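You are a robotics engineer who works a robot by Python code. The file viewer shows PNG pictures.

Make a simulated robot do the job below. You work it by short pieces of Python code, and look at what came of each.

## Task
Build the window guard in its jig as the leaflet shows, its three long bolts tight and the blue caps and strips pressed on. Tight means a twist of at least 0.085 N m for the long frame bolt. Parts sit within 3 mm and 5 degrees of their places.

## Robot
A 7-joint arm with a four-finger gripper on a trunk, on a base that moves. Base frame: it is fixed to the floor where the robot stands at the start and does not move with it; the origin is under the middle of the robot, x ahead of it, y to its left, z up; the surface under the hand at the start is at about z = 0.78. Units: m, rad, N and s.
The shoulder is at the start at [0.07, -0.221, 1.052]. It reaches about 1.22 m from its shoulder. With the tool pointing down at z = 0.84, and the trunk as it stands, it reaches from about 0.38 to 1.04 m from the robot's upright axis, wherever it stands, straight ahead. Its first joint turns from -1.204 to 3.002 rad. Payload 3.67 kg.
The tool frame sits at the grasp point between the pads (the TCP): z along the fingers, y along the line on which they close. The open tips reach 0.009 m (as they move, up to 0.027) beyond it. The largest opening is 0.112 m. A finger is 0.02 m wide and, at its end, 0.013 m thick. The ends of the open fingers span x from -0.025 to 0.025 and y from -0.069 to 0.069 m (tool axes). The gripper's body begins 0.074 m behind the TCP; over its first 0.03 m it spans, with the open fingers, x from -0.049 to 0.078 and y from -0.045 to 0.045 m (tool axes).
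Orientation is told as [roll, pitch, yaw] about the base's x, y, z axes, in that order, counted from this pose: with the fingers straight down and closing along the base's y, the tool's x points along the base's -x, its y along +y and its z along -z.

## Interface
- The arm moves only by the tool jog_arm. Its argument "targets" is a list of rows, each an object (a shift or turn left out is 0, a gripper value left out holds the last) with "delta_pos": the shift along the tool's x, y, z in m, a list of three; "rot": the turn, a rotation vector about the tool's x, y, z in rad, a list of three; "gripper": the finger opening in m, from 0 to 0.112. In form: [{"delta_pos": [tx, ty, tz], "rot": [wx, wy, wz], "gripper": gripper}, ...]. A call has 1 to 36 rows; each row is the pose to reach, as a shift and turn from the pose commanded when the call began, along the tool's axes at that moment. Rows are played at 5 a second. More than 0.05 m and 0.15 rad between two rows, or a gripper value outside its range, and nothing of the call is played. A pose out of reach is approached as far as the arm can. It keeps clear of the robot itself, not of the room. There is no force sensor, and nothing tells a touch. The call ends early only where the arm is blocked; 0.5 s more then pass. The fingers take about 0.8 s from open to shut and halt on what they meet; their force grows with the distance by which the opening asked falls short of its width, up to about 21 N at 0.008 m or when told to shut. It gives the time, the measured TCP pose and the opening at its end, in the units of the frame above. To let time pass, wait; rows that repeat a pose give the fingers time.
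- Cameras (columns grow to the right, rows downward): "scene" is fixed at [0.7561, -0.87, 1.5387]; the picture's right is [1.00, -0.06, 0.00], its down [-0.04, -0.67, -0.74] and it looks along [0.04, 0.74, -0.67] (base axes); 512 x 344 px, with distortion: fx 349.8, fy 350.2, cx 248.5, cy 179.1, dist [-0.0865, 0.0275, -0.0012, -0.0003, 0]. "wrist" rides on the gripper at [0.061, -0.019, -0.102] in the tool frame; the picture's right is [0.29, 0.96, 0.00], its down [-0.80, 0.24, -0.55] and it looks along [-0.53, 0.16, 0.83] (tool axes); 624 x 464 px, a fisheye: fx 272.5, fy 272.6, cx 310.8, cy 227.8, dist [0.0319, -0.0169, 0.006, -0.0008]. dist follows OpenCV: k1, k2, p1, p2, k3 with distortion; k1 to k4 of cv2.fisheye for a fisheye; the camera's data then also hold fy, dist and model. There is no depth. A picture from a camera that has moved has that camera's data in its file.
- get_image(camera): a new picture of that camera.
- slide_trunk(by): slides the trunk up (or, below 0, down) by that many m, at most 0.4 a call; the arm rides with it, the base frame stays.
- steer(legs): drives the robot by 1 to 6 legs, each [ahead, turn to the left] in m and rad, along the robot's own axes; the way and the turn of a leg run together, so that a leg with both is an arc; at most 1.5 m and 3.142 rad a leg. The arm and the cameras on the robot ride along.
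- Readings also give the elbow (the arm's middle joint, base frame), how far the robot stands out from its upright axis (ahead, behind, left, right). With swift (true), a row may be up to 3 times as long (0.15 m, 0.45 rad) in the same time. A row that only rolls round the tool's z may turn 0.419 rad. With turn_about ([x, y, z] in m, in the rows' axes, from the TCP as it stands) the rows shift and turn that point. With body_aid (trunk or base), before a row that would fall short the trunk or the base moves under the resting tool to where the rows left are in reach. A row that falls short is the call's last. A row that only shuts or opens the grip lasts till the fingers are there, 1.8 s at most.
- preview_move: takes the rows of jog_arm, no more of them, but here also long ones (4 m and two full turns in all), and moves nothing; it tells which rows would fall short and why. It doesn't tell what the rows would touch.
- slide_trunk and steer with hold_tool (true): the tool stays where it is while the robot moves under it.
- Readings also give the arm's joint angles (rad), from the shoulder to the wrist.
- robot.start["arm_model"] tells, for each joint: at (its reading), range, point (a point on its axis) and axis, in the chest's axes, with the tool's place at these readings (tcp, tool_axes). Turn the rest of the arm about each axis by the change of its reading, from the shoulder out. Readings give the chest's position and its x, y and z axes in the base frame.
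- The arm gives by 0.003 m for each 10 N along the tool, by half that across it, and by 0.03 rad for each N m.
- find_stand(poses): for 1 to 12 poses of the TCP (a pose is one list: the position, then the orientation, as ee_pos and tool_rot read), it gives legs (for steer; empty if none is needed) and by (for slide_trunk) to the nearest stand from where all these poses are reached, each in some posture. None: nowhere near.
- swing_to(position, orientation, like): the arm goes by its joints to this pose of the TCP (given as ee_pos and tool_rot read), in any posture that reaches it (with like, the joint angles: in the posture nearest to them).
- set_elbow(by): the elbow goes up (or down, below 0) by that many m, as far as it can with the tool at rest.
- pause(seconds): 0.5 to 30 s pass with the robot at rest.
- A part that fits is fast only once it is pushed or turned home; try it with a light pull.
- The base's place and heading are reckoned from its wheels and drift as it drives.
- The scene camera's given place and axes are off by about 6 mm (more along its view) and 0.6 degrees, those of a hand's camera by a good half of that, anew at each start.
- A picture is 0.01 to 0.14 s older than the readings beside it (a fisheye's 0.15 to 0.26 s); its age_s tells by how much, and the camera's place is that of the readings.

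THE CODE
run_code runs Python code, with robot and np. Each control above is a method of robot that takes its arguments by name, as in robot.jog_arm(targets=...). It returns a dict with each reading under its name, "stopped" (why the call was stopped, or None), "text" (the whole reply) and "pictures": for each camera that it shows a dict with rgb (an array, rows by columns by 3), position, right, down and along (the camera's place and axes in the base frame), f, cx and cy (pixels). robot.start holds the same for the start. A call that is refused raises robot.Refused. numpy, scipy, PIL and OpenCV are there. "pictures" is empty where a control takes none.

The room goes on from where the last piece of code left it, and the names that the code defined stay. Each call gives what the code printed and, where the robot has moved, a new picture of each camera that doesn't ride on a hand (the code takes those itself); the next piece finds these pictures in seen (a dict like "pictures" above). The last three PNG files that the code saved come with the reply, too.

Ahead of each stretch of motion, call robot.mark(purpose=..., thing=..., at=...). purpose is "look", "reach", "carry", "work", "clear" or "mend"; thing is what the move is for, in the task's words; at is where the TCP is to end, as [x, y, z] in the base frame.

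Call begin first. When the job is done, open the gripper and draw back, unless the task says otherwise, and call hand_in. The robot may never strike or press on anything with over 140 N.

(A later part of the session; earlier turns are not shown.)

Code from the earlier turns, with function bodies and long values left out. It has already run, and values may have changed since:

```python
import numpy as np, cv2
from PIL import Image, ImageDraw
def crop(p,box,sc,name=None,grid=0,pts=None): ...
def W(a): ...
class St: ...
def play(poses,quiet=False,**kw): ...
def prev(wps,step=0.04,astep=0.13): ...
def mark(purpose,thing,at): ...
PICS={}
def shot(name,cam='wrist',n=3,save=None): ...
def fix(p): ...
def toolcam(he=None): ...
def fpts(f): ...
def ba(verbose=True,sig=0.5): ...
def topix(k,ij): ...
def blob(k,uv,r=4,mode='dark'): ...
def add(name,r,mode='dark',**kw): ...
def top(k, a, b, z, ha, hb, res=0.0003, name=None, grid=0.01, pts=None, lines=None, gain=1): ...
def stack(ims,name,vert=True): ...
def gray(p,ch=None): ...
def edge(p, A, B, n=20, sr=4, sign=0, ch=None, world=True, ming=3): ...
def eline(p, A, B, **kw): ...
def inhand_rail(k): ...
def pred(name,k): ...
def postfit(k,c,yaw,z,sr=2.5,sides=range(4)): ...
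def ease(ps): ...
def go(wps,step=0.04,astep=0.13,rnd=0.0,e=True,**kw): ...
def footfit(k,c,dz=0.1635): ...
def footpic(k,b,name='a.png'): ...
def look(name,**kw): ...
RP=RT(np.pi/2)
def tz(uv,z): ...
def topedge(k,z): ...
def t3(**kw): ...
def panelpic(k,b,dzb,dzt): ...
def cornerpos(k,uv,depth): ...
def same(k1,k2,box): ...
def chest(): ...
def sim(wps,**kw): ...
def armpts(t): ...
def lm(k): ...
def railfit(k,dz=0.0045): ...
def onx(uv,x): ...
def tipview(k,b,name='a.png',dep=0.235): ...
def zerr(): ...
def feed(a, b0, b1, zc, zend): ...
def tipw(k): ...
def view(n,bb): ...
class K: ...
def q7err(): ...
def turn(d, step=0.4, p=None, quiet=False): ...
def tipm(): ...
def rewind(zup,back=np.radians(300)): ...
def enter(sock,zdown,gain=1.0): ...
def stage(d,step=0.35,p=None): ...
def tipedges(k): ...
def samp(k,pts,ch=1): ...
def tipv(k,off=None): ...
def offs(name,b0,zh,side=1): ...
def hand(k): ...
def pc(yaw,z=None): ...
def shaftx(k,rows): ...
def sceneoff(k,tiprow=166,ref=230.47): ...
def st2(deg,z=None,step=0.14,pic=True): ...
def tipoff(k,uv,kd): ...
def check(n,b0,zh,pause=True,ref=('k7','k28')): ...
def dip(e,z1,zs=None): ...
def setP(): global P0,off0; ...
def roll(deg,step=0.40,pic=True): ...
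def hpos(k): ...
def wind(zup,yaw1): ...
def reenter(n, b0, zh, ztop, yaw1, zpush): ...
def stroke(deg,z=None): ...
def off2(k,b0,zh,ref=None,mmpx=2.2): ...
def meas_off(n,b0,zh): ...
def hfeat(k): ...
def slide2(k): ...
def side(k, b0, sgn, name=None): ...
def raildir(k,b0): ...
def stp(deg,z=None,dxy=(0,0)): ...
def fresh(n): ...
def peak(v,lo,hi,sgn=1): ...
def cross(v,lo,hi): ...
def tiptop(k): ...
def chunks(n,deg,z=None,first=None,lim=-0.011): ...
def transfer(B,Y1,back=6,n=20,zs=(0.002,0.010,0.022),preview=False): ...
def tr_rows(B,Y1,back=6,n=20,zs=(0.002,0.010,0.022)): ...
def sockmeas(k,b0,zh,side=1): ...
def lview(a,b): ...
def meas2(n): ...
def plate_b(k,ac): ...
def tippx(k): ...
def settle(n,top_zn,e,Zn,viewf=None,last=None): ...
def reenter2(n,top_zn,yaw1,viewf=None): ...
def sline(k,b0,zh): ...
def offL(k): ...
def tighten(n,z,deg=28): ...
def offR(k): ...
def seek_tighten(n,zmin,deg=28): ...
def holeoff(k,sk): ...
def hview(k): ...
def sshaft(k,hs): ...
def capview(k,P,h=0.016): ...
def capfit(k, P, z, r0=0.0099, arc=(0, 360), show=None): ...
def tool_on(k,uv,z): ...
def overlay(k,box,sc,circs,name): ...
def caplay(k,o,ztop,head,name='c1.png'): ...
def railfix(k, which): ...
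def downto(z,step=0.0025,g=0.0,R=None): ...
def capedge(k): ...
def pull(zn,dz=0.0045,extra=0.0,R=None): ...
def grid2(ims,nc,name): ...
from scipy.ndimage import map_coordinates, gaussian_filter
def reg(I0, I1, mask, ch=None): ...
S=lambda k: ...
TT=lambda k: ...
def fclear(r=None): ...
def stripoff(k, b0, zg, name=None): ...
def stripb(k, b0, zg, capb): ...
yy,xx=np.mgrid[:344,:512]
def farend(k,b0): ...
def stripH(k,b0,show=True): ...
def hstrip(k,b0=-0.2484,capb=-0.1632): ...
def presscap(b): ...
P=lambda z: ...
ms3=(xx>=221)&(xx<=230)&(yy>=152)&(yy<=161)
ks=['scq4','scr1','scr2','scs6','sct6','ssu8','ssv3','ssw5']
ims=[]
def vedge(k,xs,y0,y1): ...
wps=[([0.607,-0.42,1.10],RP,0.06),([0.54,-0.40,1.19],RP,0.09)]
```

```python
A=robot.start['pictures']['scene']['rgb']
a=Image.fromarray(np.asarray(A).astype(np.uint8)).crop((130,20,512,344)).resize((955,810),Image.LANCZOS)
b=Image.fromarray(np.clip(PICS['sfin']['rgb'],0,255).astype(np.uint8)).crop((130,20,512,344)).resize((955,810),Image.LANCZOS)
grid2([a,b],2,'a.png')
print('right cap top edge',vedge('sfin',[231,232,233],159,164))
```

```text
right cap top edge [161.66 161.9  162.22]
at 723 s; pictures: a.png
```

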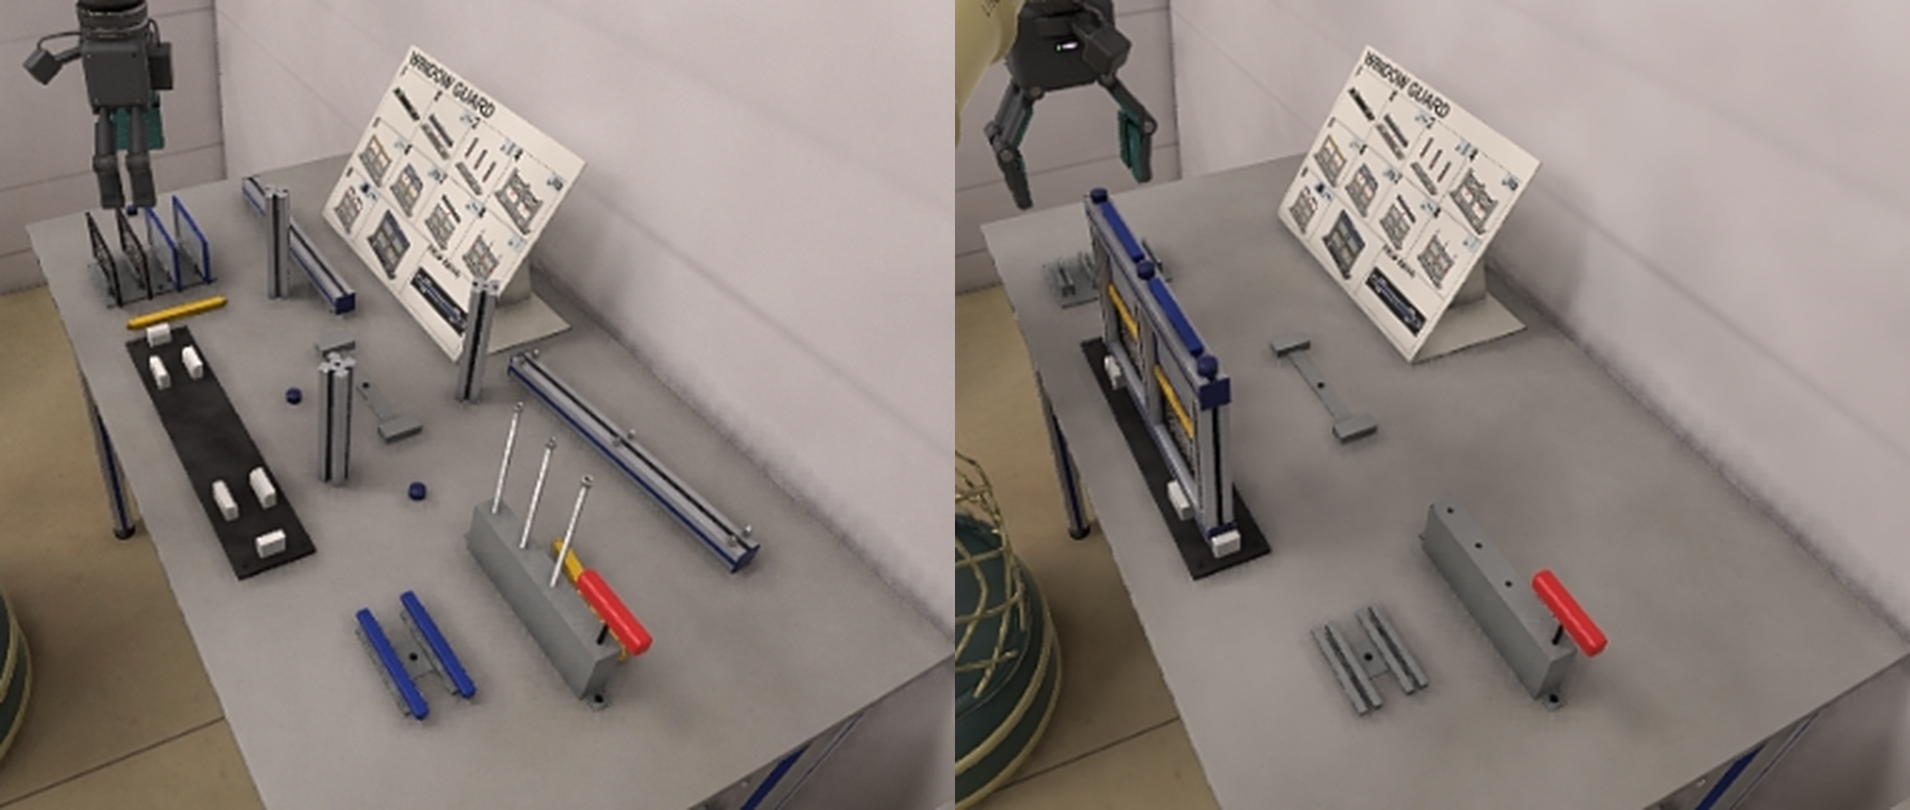

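Request:
hand_in()

```text
Handed in.
```

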